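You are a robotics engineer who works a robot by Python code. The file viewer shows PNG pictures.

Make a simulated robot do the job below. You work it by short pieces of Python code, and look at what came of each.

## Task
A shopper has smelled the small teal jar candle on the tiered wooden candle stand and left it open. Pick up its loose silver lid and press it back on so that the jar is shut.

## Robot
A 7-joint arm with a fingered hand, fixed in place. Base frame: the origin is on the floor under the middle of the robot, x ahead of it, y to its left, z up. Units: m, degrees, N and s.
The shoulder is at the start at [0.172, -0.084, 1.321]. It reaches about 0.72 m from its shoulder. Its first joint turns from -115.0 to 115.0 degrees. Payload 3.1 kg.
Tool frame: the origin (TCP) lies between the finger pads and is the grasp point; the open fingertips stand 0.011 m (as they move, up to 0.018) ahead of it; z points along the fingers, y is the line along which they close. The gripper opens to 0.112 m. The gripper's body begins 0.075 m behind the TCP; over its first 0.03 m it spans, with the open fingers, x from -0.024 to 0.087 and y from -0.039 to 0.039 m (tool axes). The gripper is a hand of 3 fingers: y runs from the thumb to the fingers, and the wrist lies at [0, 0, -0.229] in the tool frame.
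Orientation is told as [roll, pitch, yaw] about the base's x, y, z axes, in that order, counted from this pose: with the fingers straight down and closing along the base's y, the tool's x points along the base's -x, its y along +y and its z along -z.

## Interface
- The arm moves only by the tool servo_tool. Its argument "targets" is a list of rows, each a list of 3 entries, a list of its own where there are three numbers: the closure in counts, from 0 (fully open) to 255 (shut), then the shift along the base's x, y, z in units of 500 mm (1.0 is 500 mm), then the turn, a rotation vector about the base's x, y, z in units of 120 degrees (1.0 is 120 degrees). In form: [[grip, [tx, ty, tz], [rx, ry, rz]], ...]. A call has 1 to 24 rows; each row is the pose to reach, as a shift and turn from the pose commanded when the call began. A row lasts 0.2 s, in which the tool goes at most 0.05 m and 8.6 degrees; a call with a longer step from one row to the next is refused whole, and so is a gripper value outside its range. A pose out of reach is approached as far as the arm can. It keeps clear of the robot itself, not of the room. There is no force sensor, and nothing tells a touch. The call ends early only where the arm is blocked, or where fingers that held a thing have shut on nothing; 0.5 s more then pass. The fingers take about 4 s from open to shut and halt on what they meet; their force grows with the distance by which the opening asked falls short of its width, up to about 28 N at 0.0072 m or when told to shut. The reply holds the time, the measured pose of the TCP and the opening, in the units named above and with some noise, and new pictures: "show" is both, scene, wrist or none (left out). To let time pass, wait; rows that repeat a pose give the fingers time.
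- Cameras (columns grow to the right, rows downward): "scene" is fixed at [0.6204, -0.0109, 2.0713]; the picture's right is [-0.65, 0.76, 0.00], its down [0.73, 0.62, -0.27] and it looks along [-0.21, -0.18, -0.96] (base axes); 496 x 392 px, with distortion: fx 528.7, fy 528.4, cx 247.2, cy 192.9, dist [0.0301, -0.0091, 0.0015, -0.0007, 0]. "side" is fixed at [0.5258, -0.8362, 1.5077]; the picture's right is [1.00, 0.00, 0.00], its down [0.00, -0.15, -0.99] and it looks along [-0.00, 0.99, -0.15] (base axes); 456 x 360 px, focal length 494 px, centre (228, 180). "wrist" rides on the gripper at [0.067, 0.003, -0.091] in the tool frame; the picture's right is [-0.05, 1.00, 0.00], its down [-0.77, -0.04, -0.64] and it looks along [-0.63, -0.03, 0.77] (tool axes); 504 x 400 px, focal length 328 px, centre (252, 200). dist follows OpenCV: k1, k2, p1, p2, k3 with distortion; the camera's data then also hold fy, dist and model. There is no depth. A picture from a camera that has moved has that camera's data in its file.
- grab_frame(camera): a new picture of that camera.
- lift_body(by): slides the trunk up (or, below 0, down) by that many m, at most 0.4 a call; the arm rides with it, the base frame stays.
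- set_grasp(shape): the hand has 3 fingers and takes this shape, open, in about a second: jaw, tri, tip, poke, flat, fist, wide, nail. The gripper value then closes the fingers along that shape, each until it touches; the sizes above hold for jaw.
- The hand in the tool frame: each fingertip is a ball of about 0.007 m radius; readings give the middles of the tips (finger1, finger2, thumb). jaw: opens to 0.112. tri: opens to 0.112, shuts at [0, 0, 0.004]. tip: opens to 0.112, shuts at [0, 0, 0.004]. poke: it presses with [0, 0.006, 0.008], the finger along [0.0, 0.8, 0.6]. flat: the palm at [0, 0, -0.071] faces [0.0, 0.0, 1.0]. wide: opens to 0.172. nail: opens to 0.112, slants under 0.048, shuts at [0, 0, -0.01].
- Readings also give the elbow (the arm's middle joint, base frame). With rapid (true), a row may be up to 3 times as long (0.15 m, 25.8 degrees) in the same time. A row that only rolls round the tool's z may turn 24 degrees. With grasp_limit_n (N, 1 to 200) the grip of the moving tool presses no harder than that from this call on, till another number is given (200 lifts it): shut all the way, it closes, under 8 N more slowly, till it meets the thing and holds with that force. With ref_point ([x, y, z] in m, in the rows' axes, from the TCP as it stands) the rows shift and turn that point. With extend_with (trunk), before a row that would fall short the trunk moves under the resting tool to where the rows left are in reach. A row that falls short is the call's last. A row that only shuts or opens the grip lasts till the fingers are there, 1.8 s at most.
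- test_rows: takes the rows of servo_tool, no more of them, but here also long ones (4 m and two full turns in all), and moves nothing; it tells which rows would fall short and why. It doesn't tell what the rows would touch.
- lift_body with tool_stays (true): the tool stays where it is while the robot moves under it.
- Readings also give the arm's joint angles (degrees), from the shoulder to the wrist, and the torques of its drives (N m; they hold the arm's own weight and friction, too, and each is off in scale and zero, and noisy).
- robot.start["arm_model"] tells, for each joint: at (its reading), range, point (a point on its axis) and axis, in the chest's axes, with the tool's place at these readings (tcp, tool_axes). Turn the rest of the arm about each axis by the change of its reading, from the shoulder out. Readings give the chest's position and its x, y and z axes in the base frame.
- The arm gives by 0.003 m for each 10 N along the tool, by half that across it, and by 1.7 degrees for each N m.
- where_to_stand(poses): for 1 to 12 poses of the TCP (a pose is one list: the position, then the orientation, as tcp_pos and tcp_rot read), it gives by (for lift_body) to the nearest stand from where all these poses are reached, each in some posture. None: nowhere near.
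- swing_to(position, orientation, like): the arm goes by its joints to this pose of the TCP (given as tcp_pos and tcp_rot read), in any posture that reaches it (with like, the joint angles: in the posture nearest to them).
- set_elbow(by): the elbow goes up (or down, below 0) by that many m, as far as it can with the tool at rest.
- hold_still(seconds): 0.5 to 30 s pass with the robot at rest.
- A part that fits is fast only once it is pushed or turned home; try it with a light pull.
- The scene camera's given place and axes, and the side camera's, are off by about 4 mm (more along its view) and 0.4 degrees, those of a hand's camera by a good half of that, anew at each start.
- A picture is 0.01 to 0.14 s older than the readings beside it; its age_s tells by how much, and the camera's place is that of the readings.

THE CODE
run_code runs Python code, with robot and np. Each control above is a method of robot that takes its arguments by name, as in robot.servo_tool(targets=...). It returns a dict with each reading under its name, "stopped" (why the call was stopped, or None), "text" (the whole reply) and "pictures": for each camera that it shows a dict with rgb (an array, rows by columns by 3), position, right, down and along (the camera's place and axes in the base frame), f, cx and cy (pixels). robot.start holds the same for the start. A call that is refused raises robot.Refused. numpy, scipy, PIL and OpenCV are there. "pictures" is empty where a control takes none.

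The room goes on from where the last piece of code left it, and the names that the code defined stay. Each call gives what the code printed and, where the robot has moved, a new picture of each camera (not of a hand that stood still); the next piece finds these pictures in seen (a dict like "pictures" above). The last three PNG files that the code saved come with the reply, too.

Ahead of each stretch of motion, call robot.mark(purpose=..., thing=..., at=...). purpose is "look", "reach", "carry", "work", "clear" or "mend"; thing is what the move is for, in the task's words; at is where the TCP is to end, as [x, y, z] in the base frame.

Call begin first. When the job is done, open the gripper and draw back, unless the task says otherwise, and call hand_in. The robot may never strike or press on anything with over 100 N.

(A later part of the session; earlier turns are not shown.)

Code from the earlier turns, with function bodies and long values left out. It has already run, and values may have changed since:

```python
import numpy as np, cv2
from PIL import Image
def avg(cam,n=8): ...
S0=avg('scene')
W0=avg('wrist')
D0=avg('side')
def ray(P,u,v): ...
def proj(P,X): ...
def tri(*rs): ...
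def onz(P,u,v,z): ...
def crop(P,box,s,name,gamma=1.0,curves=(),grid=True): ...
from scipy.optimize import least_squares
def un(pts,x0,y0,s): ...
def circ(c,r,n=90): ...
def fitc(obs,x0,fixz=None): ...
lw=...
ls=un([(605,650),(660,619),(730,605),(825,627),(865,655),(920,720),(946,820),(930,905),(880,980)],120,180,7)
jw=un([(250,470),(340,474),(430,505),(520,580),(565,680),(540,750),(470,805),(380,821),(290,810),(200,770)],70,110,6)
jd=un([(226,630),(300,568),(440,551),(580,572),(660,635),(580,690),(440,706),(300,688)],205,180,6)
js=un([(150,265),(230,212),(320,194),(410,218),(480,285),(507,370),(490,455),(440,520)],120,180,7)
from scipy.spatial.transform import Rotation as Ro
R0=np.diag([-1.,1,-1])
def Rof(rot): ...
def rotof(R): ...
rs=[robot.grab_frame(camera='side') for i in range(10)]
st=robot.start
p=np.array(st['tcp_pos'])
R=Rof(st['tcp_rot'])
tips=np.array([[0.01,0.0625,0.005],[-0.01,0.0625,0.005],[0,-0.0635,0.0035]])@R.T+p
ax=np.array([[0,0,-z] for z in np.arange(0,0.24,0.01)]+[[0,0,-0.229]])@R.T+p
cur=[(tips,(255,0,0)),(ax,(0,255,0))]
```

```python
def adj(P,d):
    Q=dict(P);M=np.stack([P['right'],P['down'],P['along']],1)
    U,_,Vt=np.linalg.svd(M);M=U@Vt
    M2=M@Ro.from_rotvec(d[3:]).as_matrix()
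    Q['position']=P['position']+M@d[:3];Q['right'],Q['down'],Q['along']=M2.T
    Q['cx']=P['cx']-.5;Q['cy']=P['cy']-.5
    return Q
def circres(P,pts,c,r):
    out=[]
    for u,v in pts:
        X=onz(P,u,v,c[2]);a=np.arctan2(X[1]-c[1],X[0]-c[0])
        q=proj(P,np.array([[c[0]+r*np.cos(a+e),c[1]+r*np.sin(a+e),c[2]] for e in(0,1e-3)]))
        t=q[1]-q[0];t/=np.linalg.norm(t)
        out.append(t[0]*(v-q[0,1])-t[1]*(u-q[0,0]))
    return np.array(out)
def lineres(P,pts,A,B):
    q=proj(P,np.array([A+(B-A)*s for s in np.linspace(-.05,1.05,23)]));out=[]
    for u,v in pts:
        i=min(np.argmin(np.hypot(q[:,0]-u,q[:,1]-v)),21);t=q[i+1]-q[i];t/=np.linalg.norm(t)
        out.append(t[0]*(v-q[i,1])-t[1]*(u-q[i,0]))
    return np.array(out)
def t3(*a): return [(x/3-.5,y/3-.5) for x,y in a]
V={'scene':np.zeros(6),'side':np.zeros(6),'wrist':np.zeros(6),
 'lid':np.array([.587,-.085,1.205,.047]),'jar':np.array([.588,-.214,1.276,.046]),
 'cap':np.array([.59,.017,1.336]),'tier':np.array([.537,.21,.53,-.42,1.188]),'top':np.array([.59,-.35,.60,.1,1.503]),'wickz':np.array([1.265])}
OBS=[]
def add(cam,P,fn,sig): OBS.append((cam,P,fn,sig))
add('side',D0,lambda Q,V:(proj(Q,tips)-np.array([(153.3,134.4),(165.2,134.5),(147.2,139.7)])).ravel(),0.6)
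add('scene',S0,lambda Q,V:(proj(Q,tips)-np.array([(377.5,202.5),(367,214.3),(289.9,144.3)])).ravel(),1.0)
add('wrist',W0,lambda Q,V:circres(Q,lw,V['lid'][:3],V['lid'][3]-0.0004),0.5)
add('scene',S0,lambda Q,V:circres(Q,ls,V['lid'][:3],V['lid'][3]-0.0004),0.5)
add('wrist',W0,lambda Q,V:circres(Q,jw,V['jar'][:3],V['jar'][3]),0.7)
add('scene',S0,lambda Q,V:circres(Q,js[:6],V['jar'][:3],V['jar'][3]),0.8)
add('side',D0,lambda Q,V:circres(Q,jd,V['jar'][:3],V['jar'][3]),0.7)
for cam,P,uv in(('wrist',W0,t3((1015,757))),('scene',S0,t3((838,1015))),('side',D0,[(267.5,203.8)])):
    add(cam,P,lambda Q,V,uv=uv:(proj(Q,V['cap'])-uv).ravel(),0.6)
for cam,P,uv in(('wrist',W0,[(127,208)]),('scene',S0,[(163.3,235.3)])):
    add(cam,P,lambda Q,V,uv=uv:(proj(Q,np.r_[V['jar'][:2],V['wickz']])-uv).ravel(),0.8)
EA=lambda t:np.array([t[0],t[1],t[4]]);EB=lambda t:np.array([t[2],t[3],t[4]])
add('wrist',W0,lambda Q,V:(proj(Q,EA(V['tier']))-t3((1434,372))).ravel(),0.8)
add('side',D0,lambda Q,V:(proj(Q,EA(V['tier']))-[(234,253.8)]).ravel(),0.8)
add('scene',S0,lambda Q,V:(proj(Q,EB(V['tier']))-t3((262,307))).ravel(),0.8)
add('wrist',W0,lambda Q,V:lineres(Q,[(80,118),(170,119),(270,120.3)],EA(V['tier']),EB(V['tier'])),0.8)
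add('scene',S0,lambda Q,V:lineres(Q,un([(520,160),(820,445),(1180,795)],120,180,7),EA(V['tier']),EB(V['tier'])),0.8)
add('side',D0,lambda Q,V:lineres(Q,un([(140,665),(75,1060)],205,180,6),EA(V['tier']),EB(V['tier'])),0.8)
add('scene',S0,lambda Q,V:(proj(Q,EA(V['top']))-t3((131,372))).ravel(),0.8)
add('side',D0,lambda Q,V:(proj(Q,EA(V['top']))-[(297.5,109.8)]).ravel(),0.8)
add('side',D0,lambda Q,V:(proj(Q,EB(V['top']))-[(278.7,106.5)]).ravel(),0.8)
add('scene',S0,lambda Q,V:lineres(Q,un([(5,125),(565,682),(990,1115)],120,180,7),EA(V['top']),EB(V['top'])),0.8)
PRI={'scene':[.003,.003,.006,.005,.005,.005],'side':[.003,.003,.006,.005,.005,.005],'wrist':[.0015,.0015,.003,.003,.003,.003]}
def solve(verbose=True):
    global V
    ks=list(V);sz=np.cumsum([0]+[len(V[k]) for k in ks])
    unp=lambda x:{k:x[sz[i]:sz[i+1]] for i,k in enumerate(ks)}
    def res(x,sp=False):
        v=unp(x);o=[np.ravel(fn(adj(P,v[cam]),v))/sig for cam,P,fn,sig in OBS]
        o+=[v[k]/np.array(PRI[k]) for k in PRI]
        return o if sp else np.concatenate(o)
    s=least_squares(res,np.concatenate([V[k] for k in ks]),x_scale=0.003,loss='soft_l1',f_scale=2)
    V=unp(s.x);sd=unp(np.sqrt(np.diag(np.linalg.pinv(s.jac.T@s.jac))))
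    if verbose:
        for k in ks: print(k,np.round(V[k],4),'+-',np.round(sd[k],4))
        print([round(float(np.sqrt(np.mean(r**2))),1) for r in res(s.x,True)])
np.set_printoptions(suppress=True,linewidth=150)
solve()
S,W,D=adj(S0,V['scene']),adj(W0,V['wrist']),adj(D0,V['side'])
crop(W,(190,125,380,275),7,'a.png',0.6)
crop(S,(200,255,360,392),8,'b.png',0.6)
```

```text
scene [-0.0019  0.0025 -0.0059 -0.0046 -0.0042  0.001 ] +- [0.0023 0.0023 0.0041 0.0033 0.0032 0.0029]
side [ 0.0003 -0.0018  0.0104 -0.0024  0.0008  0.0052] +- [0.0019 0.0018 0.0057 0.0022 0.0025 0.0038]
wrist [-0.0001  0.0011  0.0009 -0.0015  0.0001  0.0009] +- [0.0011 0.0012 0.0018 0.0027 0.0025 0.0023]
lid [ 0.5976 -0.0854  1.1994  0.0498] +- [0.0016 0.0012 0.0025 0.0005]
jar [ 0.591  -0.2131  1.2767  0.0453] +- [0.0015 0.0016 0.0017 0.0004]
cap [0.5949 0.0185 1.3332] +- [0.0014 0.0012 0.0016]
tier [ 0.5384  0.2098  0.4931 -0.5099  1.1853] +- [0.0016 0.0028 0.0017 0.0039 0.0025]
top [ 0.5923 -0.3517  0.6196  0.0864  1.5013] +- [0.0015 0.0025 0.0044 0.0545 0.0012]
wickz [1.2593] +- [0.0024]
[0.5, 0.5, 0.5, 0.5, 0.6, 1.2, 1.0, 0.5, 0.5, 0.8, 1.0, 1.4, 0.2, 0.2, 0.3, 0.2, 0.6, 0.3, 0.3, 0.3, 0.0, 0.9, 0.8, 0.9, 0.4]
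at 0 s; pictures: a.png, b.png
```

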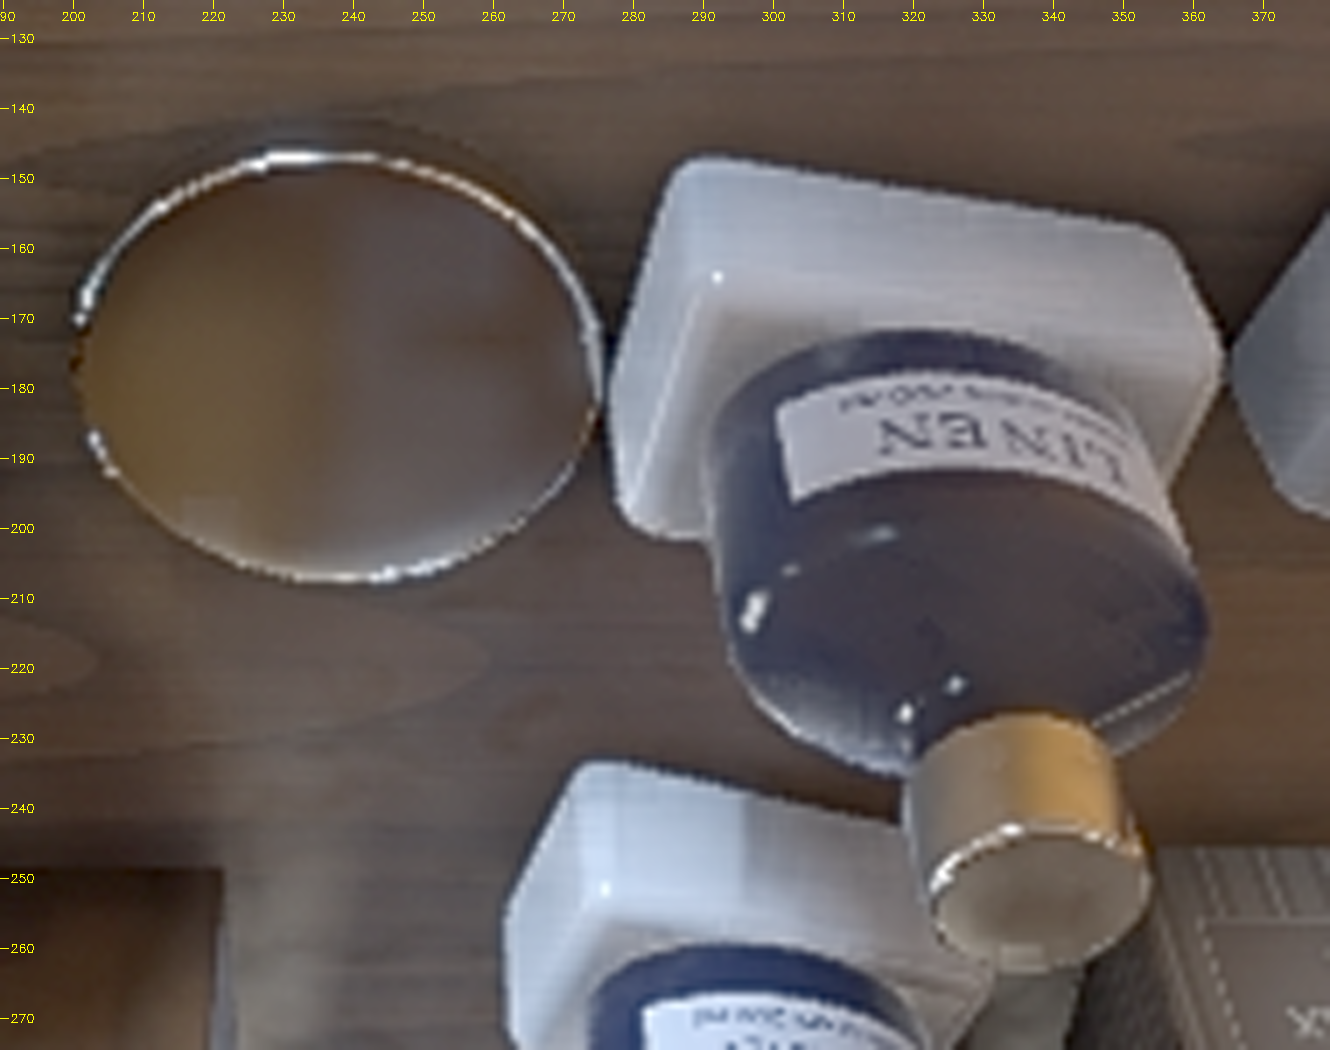

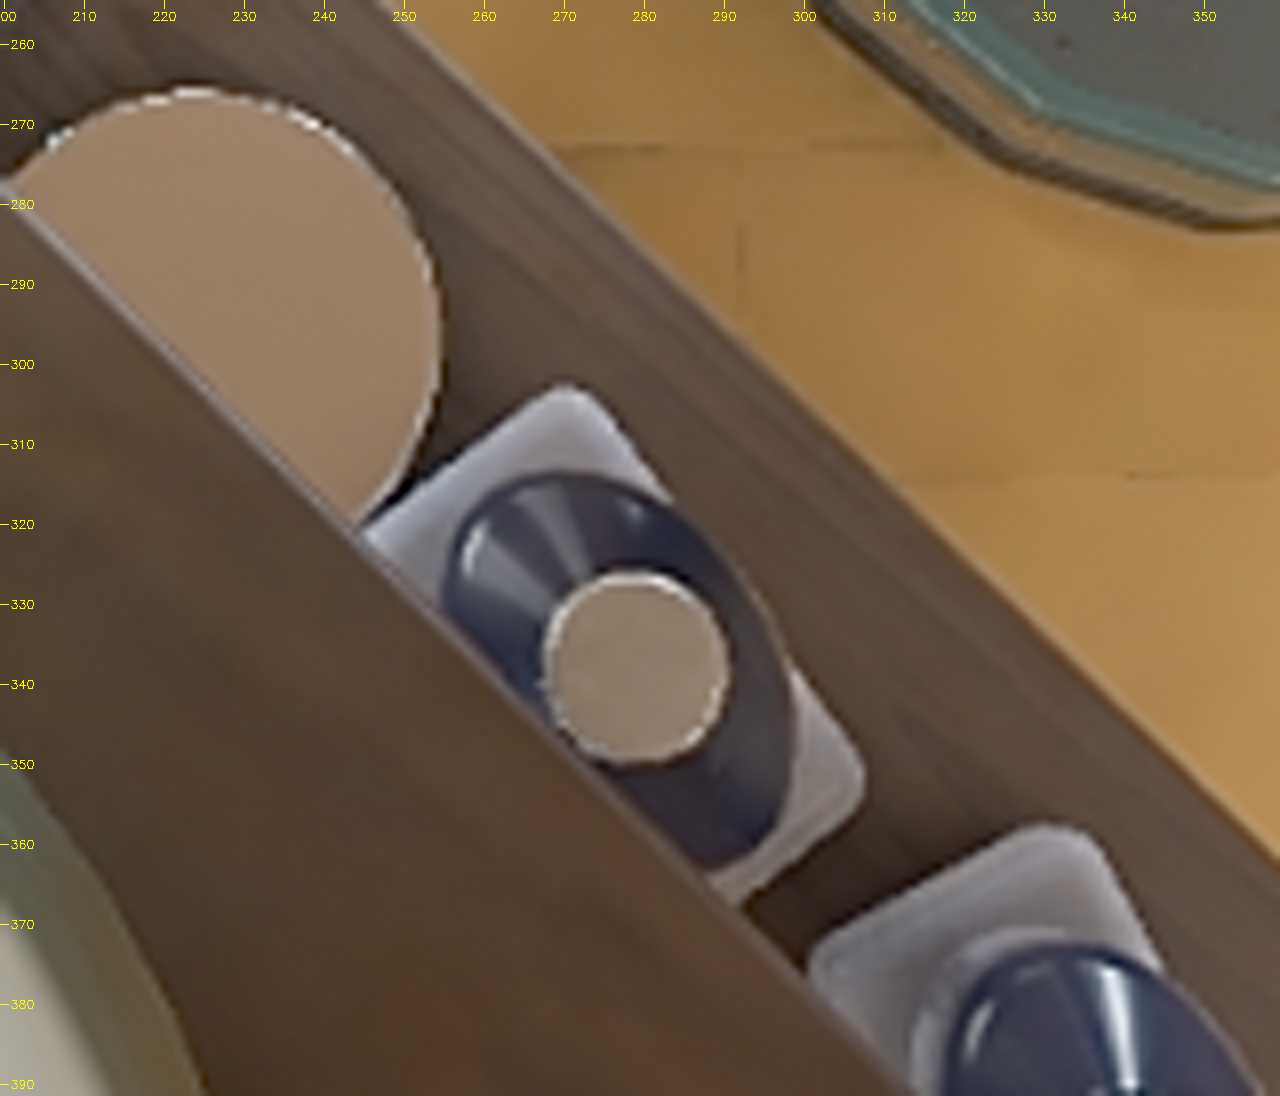

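```python
zt=V['tier'][4]
for nm,uv in dict(pl_fl=(286.5,146),pl_fr=(356,157),pl_bl=(276.5,181),post_l=(173.5,248.5),post_r=(221.5,248.7),pl2_fl=(272,233),pl2_f=(318,242),pl2_bl=(261.5,257),pl3_fl=(107,251),pl3_fr=(165,256),lidbase=(233,141.3)).items():
    print(nm,np.round(onz(W,*uv,zt),4))
print('plinth top corner',tri(ray(W,291,163),ray(S,270.3,303.5)))
print('plinth top FR',tri(ray(W,364,174),ray(S,308,351.5)))
for uv in[(270.5,301),(244,320.5),(309,352)]: print(np.round(onz(S,*uv,1.222),4))
print(np.round(onz(W,277.5,200.5,1.222),4))
# jar body
jb=un([(140,245),(240,175),(335,156),(440,182),(530,260),(580,380),(565,490),(510,580)],120,180,7)
for z in(1.24,1.25):
    X=np.array([onz(S,u,v,z) for u,v in jb]);print(z,np.round(np.hypot(*(X[:,:2]-V['jar'][:2]).T),4))
o,d=ray(D,297.5,138);print('top underside',o+d*(V['top'][1]-o[1])/d[1])
def ony(P,u,v,y):
    o,d=ray(P,u,v);return o+d*(y-o[1])/d[1]
for uv in[(181,57),(181,78),(172,18),(130,18),(171,35),(94,64),(105,77),(110,52),(168,78)]:
    print(uv,np.round((ony(D,*uv,-0.0585)-p)@R,4))
for uv in[(322,102),(385,142),(430,76),(364,37),(333,55)]:
    print(uv,np.round((onz(S,*uv,p[2]+0.229)-p)@R,4))
# top-down rectification
def plan(P,z,x0=.48,x1=.78,y0=-.32,y1=.1,s=3000):
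    ys=np.arange(y1,y0,-1/s);xs=np.arange(x1,x0,-1/s)
    Y,X=np.meshgrid(ys,xs);q=proj(P,np.stack([X.ravel(),Y.ravel(),0*X.ravel()+z],1)).astype(np.float32)
    im=cv2.remap(P['rgb'],q[:,0].reshape(X.shape),q[:,1].reshape(X.shape),cv2.INTER_CUBIC)
    im=np.ascontiguousarray((255*(im/255.)**.6).astype(np.uint8))
    for x in np.arange(.5,x1,.02): cv2.putText(im,'%.2f'%x,(0,int((x1-x)*s)+4),0,.4,(255,255,0))
    for y in np.arange(-.3,y1,.02): cv2.putText(im,'|%.2f'%y,(int((y1-y)*s),12),0,.4,(255,255,0))
    return im
Image.fromarray(plan(W,zt)).save('a.png')
```

```text
pl_fl [ 0.5588 -0.0208  1.1853]
pl_fr [0.5796 0.0701 1.1853]
pl_bl [ 0.6134 -0.0335  1.1853]
post_l [ 0.7432 -0.203   1.1853]
post_r [ 0.7475 -0.124   1.1853]
pl2_fl [ 0.7148 -0.0406  1.1853]
pl2_f [0.739  0.0335 1.1853]
pl2_bl [ 0.7713 -0.0588  1.1853]
pl3_fl [ 0.744  -0.3144  1.1853]
pl3_fr [ 0.761  -0.221   1.1853]
lidbase [ 0.5488 -0.0883  1.1853]
plinth top corner (array([ 0.55936479, -0.01977725,  1.22412784]), [np.float64(0.001090688979340067), np.float64(0.0010906889793401127)])
plinth top FR (array([0.57775528, 0.06921052, 1.22634545]), [np.float64(0.00015770412220445523), np.float64(0.00015770412220451638)])
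[ 0.5562 -0.0231  1.222 ]
[ 0.6061 -0.0358  1.222 ]
[0.5772 0.0711 1.222 ]
[ 0.6179 -0.0344  1.222 ]
1.24 [0.0598 0.0611 0.0617 0.0607 0.0591 0.0592 0.0583 0.0577]
1.25 [0.0567 0.0581 0.0591 0.059  0.0585 0.0598 0.0597 0.0594]
top underside [ 0.59305209 -0.35170138  1.47458224]
(181, 57) [-0.0445  0.0001 -0.1157]
(181, 78) [-0.0439  0.0001 -0.0846]
(172, 18) [-0.0321  0.0001 -0.1726]
(130, 18) [ 0.0306 -0.0001 -0.1729]
(171, 35) [-0.0301  0.0001 -0.148 ]
(94, 64) [ 0.0875 -0.0002 -0.106 ]
(105, 77) [ 0.0717 -0.0001 -0.0866]
(110, 52) [ 0.0625 -0.0001 -0.1236]
(168, 78) [-0.0241  0.     -0.0847]
(322, 102) [-0.0358 -0.0249 -0.229 ]
(385, 142) [-0.0309  0.0334 -0.229 ]
(430, 76) [ 0.038   0.0272 -0.229 ]
(364, 37) [ 0.0323 -0.0346 -0.229 ]
(333, 55) [ 0.0029 -0.0439 -0.229 ]
at 0 s; pictures: a.png
```

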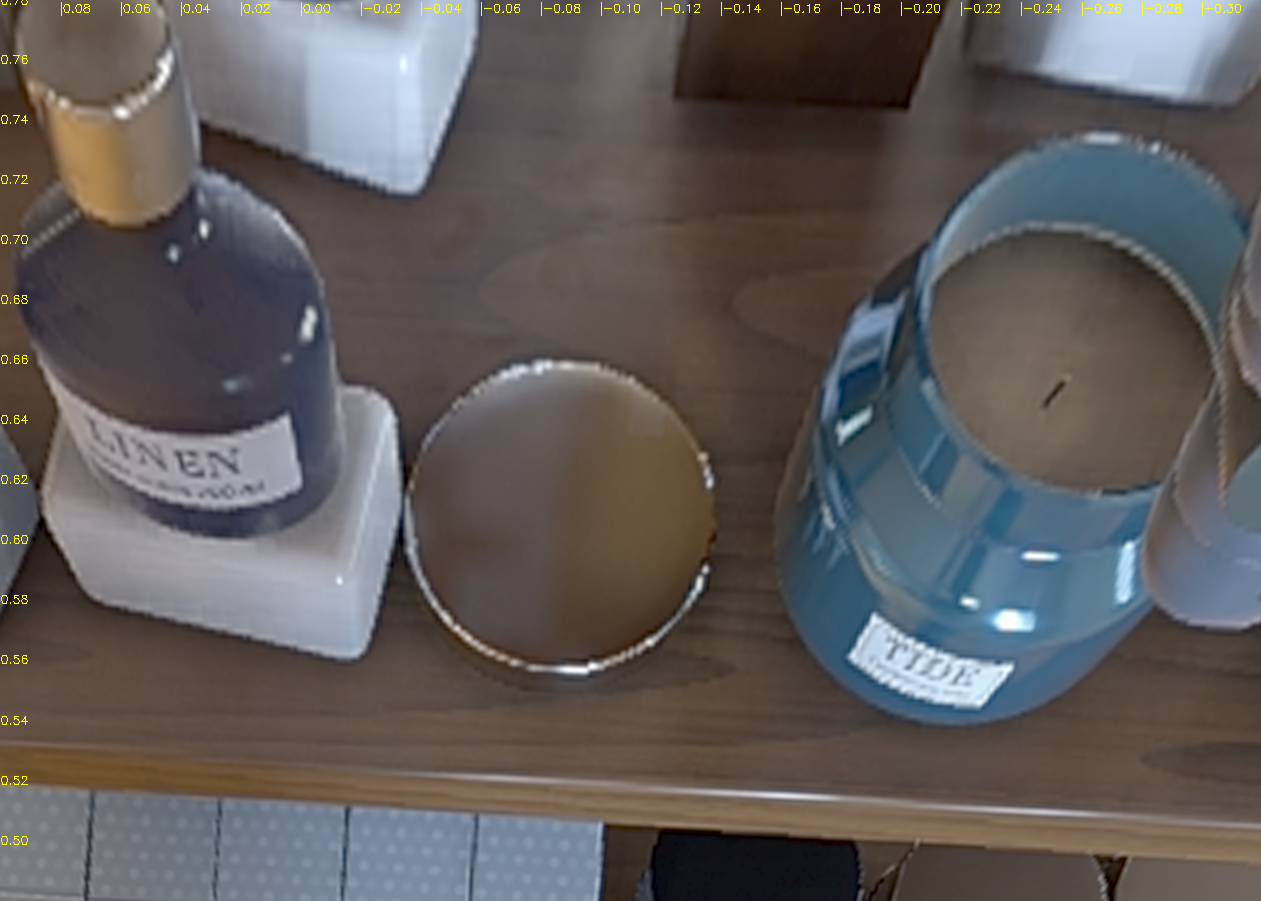

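```python
def onx_tool(P,u,v,x):
    o,d=ray(P,u,v);o=(o-p)@R;d=d@R;return o+d*(x-o[0])/d[0]
for uv,x in[((55.5,196),.008),((50,257.5),.009),((455.5,157),.018),((468,223),.02)]: print(np.round(onx_tool(W,*uv,x),4))
bs=t3((170,385),(230,371),(300,395),(338,455),(338,510),(318,548))
bd=un([(195,870),(330,752),(520,722),(740,748),(870,800),(988,920),(900,1025),(660,1070),(340,1018)],205,180,6)
bj,_=fitc([(S,bs),(D,bd)],[.59,-.38,1.29,.06]);print('big',bj,_)
def seg(a,b,r0,r1,n=6): return [np.r_[np.array(a)+(np.array(b)-np.array(a))*s,r0+(r1-r0)*s] for s in np.linspace(0,1,n)]
def handmodel(w=.112):
    H={};h=w/2+.007
    for nm,x,sg in(('f1',.01,1),('f2',-.01,1),('th',0,-1)):
        H[nm]=seg((x,sg*h,.004),(x,sg*(h-.001),-.016),.0075,.009)+seg((x,sg*(h-.001),-.016),(x,sg*.052,-.042),.009,.0105)+seg((x,sg*.052,-.042),(x,sg*.026,-.075),.0105,.012)
    H['palm']=sum([seg((0,-.015,z),(0,.015,z),.026,.026,3) for z in(-.09,-.105,-.12)],[])
    H['nub']=seg((-.036,0,-.09),(-.036,0,-.11),.011,.011,3)
    H['cam']=seg((.025,0,-.1),(.06,0,-.1),.006,.006)+[np.array([.073,.002,-.1,.019])]
    H['neck']=seg((0,0,-.13),(0,0,-.2),.032,.034)
    H['wrist']=[np.array([0,0,-.229,.04])]
    return {k:np.array(v) for k,v in H.items()}
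def sbox(X,c,h,a):
    q=np.abs((X-c)@Ro.from_euler('z',a,degrees=True).as_matrix())-h
    return np.linalg.norm(np.maximum(q,0),axis=1)+np.minimum(q.max(1),0)
def scyl(X,c,r,z0,z1):
    q=np.stack([np.hypot(X[:,0]-c[0],X[:,1]-c[1])-r,np.abs(X[:,2]-(z0+z1)/2)-(z1-z0)/2],1)
    return np.linalg.norm(np.maximum(q,0),axis=1)+np.minimum(q.max(1),0)
def world(X):
    j=V['jar'];e=np.array([.22,.975])
    return dict(plinth=sbox(X,np.array([.597,.017,1.205]),np.array([.031,.048,.021]),-13),
     bottle=np.min([scyl(X,V['cap'][:2]+s*e,.027,1.22,1.295) for s in(-.016,0,.016)]+[scyl(X,V['cap'],.016,1.22,1.334)],0),
     jar=np.minimum(np.minimum(scyl(X,j,.06,1.185,1.25),scyl(X,j,.053,1.185,1.257)),scyl(X,j,j[3],1.185,j[2])),
     big=np.minimum(scyl(X,bj,bj[3],1.185,bj[2]),scyl(X,bj,bj[3]*1.25,1.185,bj[2]-.025)),
     top=sbox(X,np.array([.606+.15*.998,-.133-.15*.062,1.488]),np.array([.15,.22,.0135]),-3.6))
def clear(pos,Rm,w=.112,lid=None,n=4):
    o=[];H=handmodel(w)
    if lid is not None: H['lid']=lid
    for k,s in H.items():
        for nm,d in world(s[:,:3]@Rm.T+pos).items(): o.append((round(float((d-s[:,3]).min()),4),k,nm))
    return sorted(o)[:n]
L=V['lid']
for yaw in(45,50,53,56,60,-50,-55,-60,-65):
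    Rm=Rof([0,-15,yaw]);g=np.array([L[0],L[1],zt+.0105])-Rm[:,2]*.004
    print(yaw,clear(g,Rm),clear(g+[0,0,.025],Rm,n=2))
print(Rof([0,-15,0]))
for yaw in(-4,10,20,30):
    Rm=Rof([0,-15,yaw]);print(yaw,clear(V['jar'][:3]-Rm[:,2]*.004,Rm,n=7))
```

```text
[ 0.008  -0.0596 -0.0113]
[ 0.009  -0.0485 -0.0371]
[ 0.018   0.0566 -0.0135]
[ 0.02    0.0454 -0.041 ]
big [ 0.59418133 -0.3897559   1.30225531  0.06074117] [ 1.3  0.8 -0.2 -0.4  0.8  1.  -0.6 -0.3  0.1 -0.3 -1.2  0.3 -0.2 -0.8 -0.3]
45 [(0.0025, 'f2', 'plinth'), (0.0177, 'f2', 'bottle'), (0.0191, 'th', 'jar'), (0.0192, 'f1', 'plinth')] [(0.0025, 'f2', 'plinth'), (0.014, 'f2', 'bottle')]
50 [(0.0069, 'f2', 'plinth'), (0.0141, 'cam', 'jar'), (0.0227, 'th', 'jar'), (0.023, 'f2', 'bottle')] [(0.0069, 'f2', 'plinth'), (0.0152, 'wrist', 'top')]
53 [(0.0097, 'cam', 'jar'), (0.0097, 'f2', 'plinth'), (0.0245, 'th', 'jar'), (0.0262, 'f2', 'bottle')] [(0.0097, 'f2', 'plinth'), (0.013, 'wrist', 'top')]
56 [(0.0046, 'cam', 'jar'), (0.0125, 'f2', 'plinth'), (0.0264, 'th', 'jar'), (0.0277, 'palm', 'jar')] [(0.0107, 'wrist', 'top'), (0.0125, 'f2', 'plinth')]
60 [(-0.002, 'cam', 'jar'), (0.0166, 'f2', 'plinth'), (0.0258, 'wrist', 'top'), (0.0278, 'palm', 'jar')] [(0.0077, 'wrist', 'top'), (0.0118, 'cam', 'jar')]
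-50 [(0.001, 'f1', 'plinth'), (0.0046, 'palm', 'bottle'), (0.0092, 'f1', 'bottle'), (0.0102, 'cam', 'bottle')] [(0.0092, 'f1', 'bottle'), (0.011, 'palm', 'bottle')]
-55 [(0.0026, 'cam', 'bottle'), (0.0042, 'palm', 'bottle'), (0.005, 'f1', 'plinth'), (0.0108, 'f1', 'bottle')] [(0.0038, 'cam', 'bottle'), (0.0108, 'f1', 'bottle')]
-60 [(-0.0052, 'cam', 'bottle'), (0.0042, 'palm', 'bottle'), (0.0092, 'f1', 'plinth'), (0.0121, 'f1', 'bottle')] [(-0.0033, 'cam', 'bottle'), (0.011, 'palm', 'bottle')]
-65 [(-0.0129, 'cam', 'bottle'), (0.0045, 'palm', 'bottle'), (0.0109, 'neck', 'bottle'), (0.0131, 'f1', 'plinth')] [(-0.0094, 'cam', 'bottle'), (0.0094, 'wrist', 'top')]
[[-0.96592583  0.          0.25881905]
 [ 0.          1.          0.        ]
 [-0.25881905  0.         -0.96592583]]
-4 [(0.0101, 'th', 'jar'), (0.0106, 'f1', 'jar'), (0.0111, 'f2', 'jar'), (0.0273, 'neck', 'top'), (0.0303, 'wrist', 'top'), (0.0307, 'th', 'big'), (0.0626, 'palm', 'top')]
10 [(0.0101, 'th', 'jar'), (0.0106, 'f1', 'jar'), (0.0111, 'f2', 'jar'), (0.0259, 'neck', 'top'), (0.0286, 'wrist', 'top'), (0.0313, 'th', 'big'), (0.0606, 'palm', 'top')]
20 [(0.0101, 'th', 'jar'), (0.0106, 'f1', 'jar'), (0.0111, 'f2', 'jar'), (0.0233, 'neck', 'top'), (0.0252, 'wrist', 'top'), (0.0348, 'th', 'big'), (0.0589, 'palm', 'top')]
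30 [(0.0101, 'th', 'jar'), (0.0106, 'f1', 'jar'), (0.0111, 'f2', 'jar'), (0.0193, 'neck', 'top'), (0.0202, 'wrist', 'top'), (0.0406, 'th', 'big'), (0.057, 'palm', 'top')]
at 0 s; pictures: none, as the robot has not moved
```

```python
from scipy.interpolate import PchipInterpolator
CMD={'p':p.copy(),'rot':np.array([0,0,0.]),'g':0}
def path(wps,n,ease=True,knots=None):
    A=np.array([np.r_[CMD['p'],CMD['rot']]]+[np.r_[a,b] for a,b in wps])
    d=np.diff(A,axis=0);l=np.maximum(np.linalg.norm(d[:,:3],axis=1)/.05,np.linalg.norm(d[:,3:],axis=1)/8.6)
    s=np.r_[0,np.cumsum(l)]/l.sum() if knots is None else np.array(knots)
    t=np.arange(1,n+1)/n
    if ease: t=.35*t+.65*(3*t*t-2*t**3)
    return PchipInterpolator(s,A)(t)
def rows(Pz,g=None):
    g=np.broadcast_to(CMD['g'] if g is None else g,len(Pz));Rc=Rof(CMD['rot'])
    return [[int(round(gi)),((q[:3]-CMD['p'])/.5).tolist(),(Ro.from_matrix(Rof(q[3:])@Rc.T).as_rotvec(degrees=True)/120).tolist()] for q,gi in zip(Pz,g)]
LOG=[]
def run(Pz,g=None,**kw):
    rw=rows(Pz,g);r=robot.servo_tool(targets=rw,**kw)
    CMD.update(p=np.array(Pz[-1][:3]),rot=np.array(Pz[-1][3:]),g=rw[-1][0]);LOG.append(r)
    print(r['text']);print('stopped',r['stopped'],'cmd',np.round(CMD['p'],4),CMD['rot']);return r
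GR=np.array([0,-14,52.]);G=np.array([L[0],L[1],zt+.0105])-Rof(GR)[:,2]*.004
Hv=G+[-.006,0,.026]
A1=p+(Hv-p)*.68
P1=path([(A1,[0,-12,38])],9)
print(A1,robot.test_rows(targets=rows(np.vstack([P1,np.r_[Hv,GR],np.r_[G,GR],np.r_[.575,-.12,1.30,0,-14,20],np.r_[.591,-.213,1.30,0,-14,0],np.r_[.591,-.213,1.265,0,-14,0]])))['text'])
for q in P1[-3:]: print(clear(q[:3],Rof(q[3:]),n=3))
```

```text
[ 0.5336787  -0.07729023  1.30112603] every row is in reach
fingertips at the last pose, as now bent (base frame): [[0.58, -0.151, 1.258], [0.599, -0.151, 1.263], [0.589, -0.276, 1.261]]
[(0.0609, 'th', 'jar'), (0.0742, 'f2', 'bottle'), (0.0776, 'nub', 'top')]
[(0.0469, 'th', 'jar'), (0.0627, 'f2', 'bottle'), (0.0746, 'neck', 'top')]
[(0.0403, 'th', 'jar'), (0.057, 'f2', 'bottle'), (0.0692, 'neck', 'top')]
at 0 s; pictures: scene, wrist, side
```

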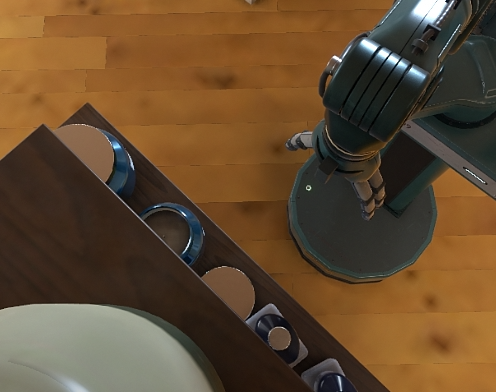

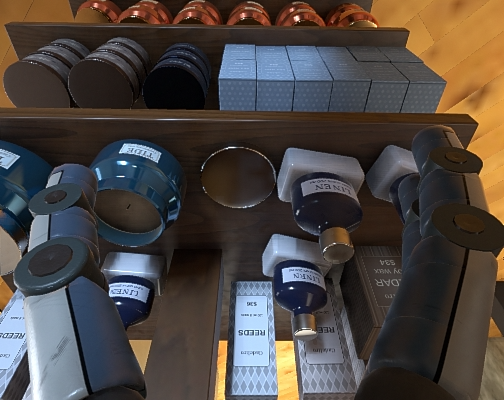

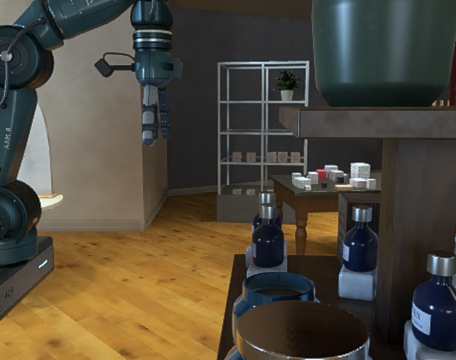

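```python
robot.mark(purpose='reach',thing='loose silver lid',at=G.tolist())
r1=run(P1)
S1=avg('scene');W1=avg('wrist');D1=avg('side')
def tipsof(r): return np.array(r['fingertips'])@Rof(r['tcp_rot']).T+np.array(r['tcp_pos'])
def curves(r): return [(tipsof(r),(255,0,0)),(circ(V['lid'][:3],V['lid'][3],48),(0,255,0)),(circ(V['jar'][:3],V['jar'][3],48),(255,0,255))]
crop(adj(W1,V['wrist']),(0,0,504,400),3,'a.png',.65,curves(r1))
crop(adj(S1,V['scene']),(120,120,360,360),5,'b.png',.7,curves(r1))
crop(adj(D1,V['side']),(120,40,340,320),5,'c.png',.7,curves(r1))
```

```text
time: 2.9
tcp_pos: [0.5314, -0.0758, 1.3022]
tcp_rot: [0.2, -12.1, 37.9]
width: 0.112
shape: jaw
fingertips: [[0.0103, 0.0615, 0.0053], [-0.0098, 0.0625, 0.0054], [0.0005, -0.0629, 0.0039]]
joint angles: [49.1, -49.1, 20.0, 84.6, 8.3, 65.9, -130.5]
joint torques: [-0.47, -0.48, -6.74, -3.14, 0.07, -0.04, 0.03]
elbow: [0.264, -0.1066, 1.5507]
joints allow a turn about the tool's z of: [320.0, -40.0]
trunk travel left (down, up): [-0.918, 0.072]
chest position: [0.0017, -0.0008, 1.3412]
chest axes: [[1.0, 0.0, -0.0013], [0.0, 1.0, 0.0001], [0.0013, -0.0001, 1.0]]
stopped None cmd [ 0.5337 -0.0773  1.3011] [  0. -12.  38.]
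at 3 s; pictures: scene, wrist, side, a.png, b.png, c.png
```

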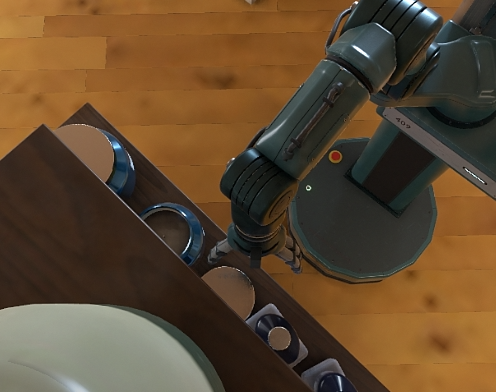

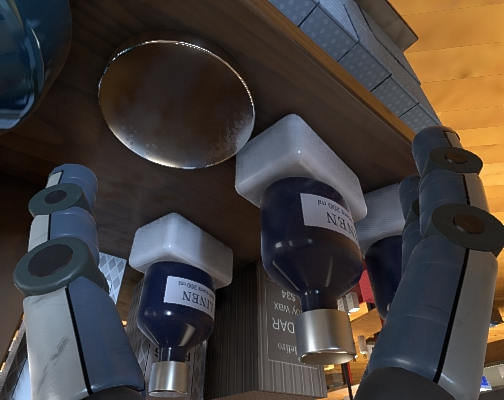

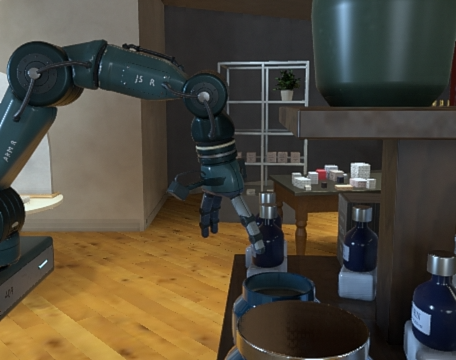

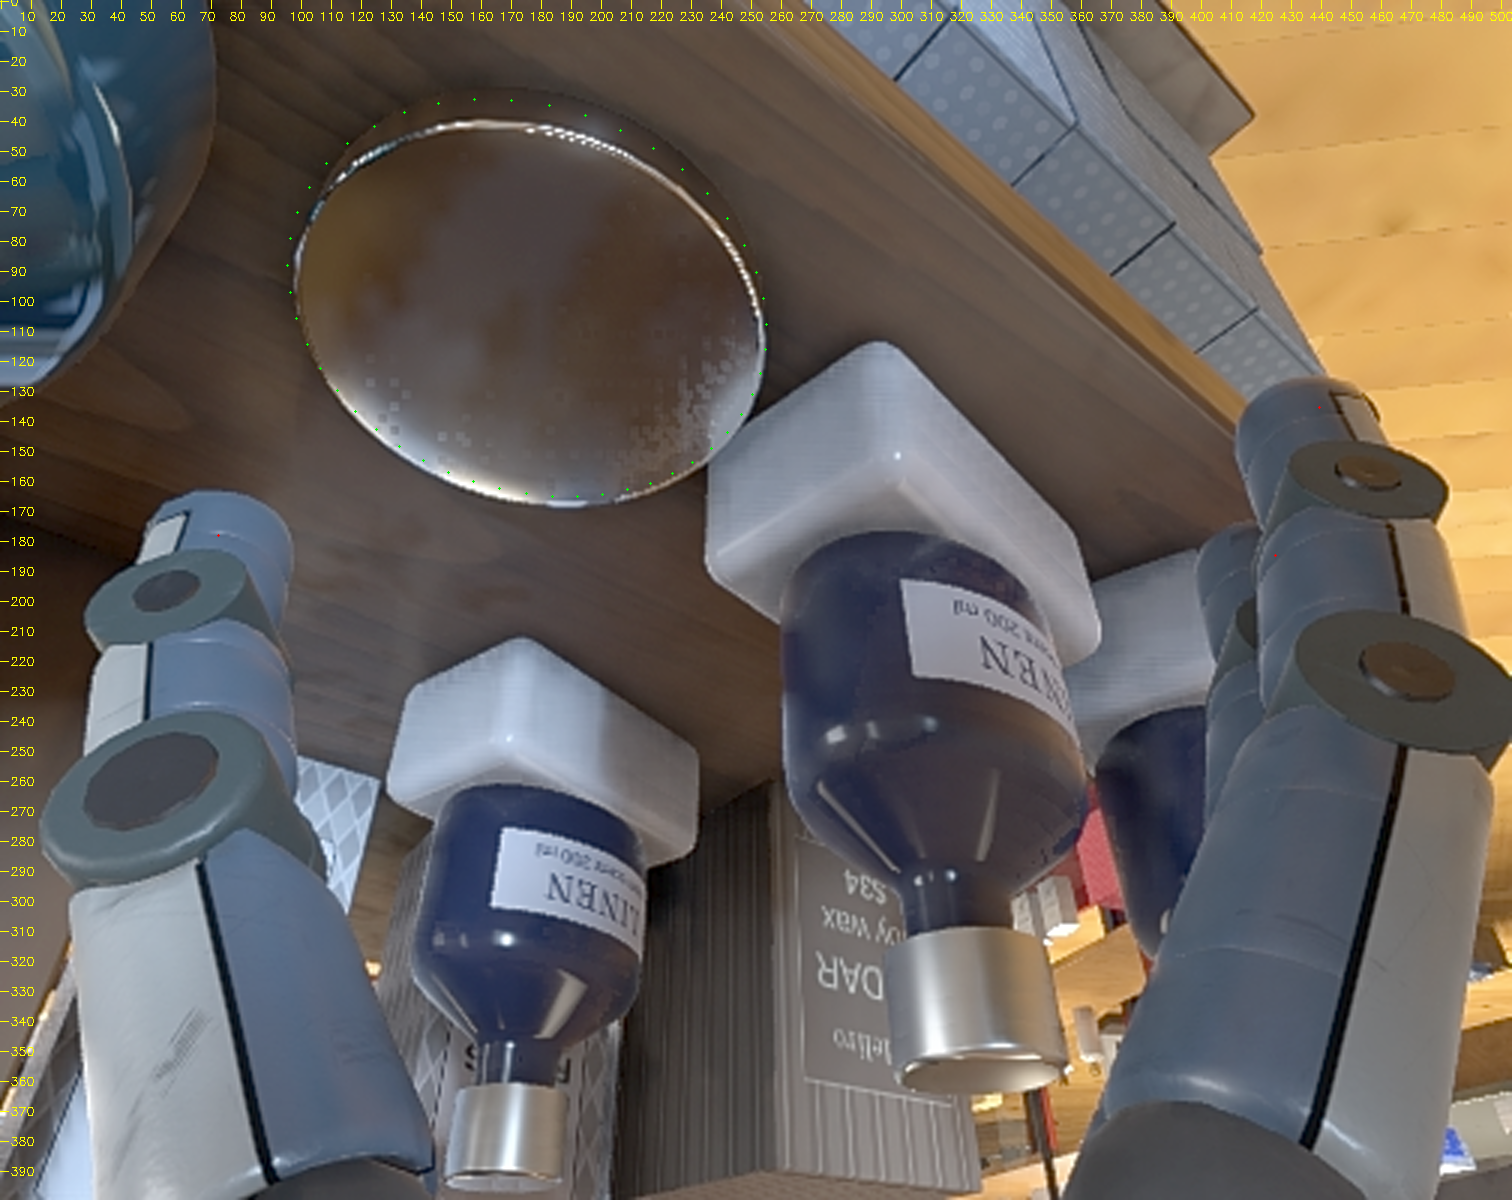

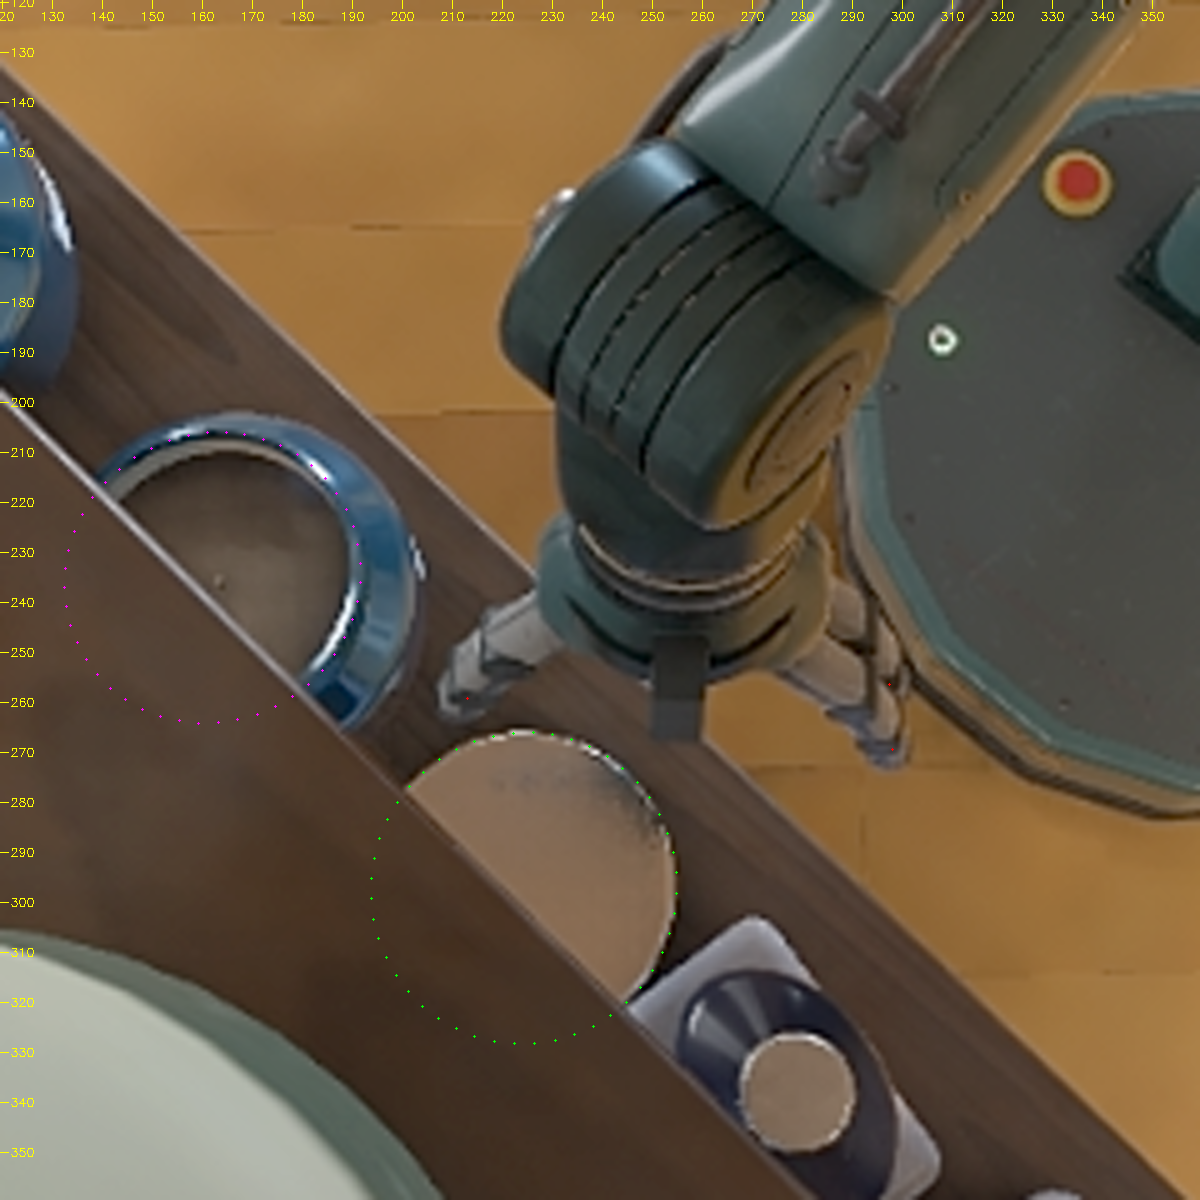

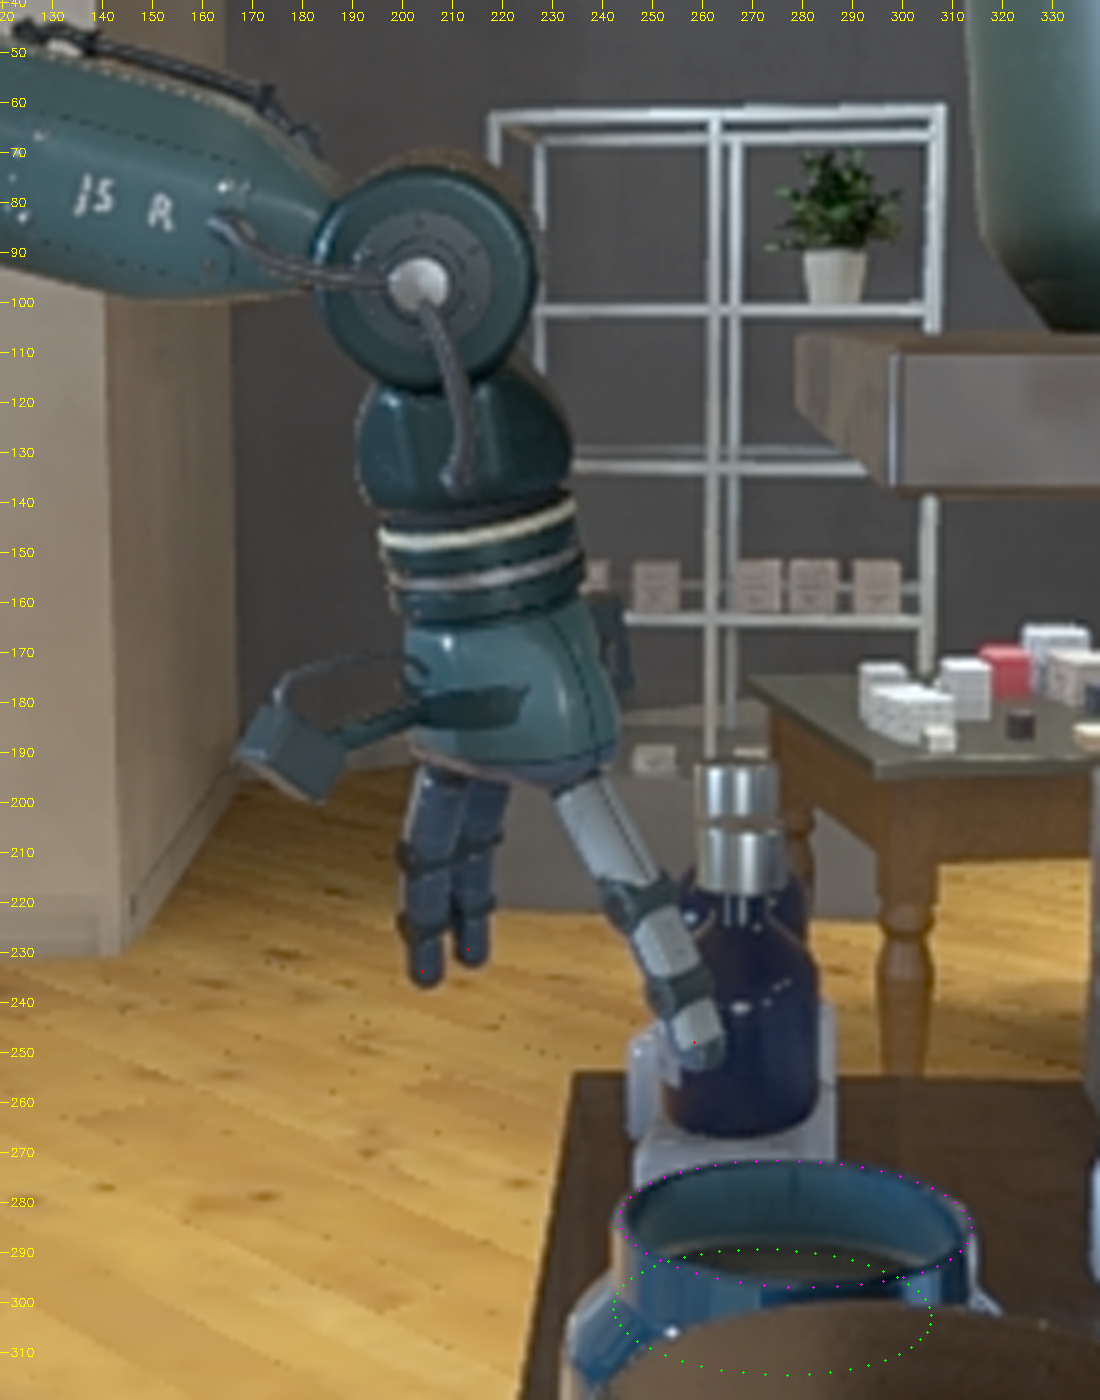

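```python
def camtool(P,pos,rot):
    R=Rof(rot);return np.round((P['position']-np.array(pos))@R,4),np.round(P['right']@R,4),np.round(P['along']@R,4)
print(camtool(W0,st['tcp_pos'],st['tcp_rot']))
print(camtool(W1,r1['tcp_pos'],r1['tcp_rot']))
print(camtool(W1,CMD['p'],CMD['rot']))
print(W1['position'],seen['wrist']['position'])
for i in range(4):
    q=robot.grab_frame(camera='wrist')['pictures']['wrist'];print(q['position'],q['along'],q['right'])
t=robot.test_rows(targets=[[0,[0,0,0],[0,0,0]]]);print(t)
crop(W1,(85,15,315,205),6,'a.png',.55)
```

```text
(array([ 0.0698,  0.0036, -0.0897]), array([-0.0457,  0.999 ,  0.0009]), array([-0.6344, -0.0297,  0.7724]))
(array([ 0.0664,  0.0036, -0.0898]), array([-0.049 ,  0.9988,  0.0005]), array([-0.6358, -0.0317,  0.7712]))
(array([ 0.0672,  0.006 , -0.0909]), array([-0.0507,  0.9987, -0.0027]), array([-0.637 , -0.0304,  0.7702]))
[ 0.4633 -0.1247  1.3761] [ 0.4633 -0.1247  1.3761]
[ 0.4633 -0.1247  1.3761] [ 0.6359  0.4583 -0.6209] [-0.5762  0.8172  0.0132]
[ 0.4633 -0.1247  1.3761] [ 0.6359  0.4583 -0.6209] [-0.5762  0.8172  0.0132]
[ 0.4633 -0.1247  1.3761] [ 0.6359  0.4583 -0.6209] [-0.5762  0.8172  0.0132]
[ 0.4633 -0.1247  1.3761] [ 0.6359  0.4583 -0.6209] [-0.5762  0.8172  0.0132]
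{'stopped': None, 'text': 'every row is in reach\nfingertips at the last pose, as now bent (base frame): [[0.486, -0.034, 1.294], [0.501, -0.022, 1.299], [0.57, -0.127, 1.298]]', 'every row is in reach': '', 'fingertips at the last pose, as now bent (base frame)': [[0.486, -0.034, 1.294], [0.501, -0.022, 1.299], [0.57, -0.127, 1.298]], 'pictures': {}}
at 3 s; pictures: scene, wrist, side, a.png
```

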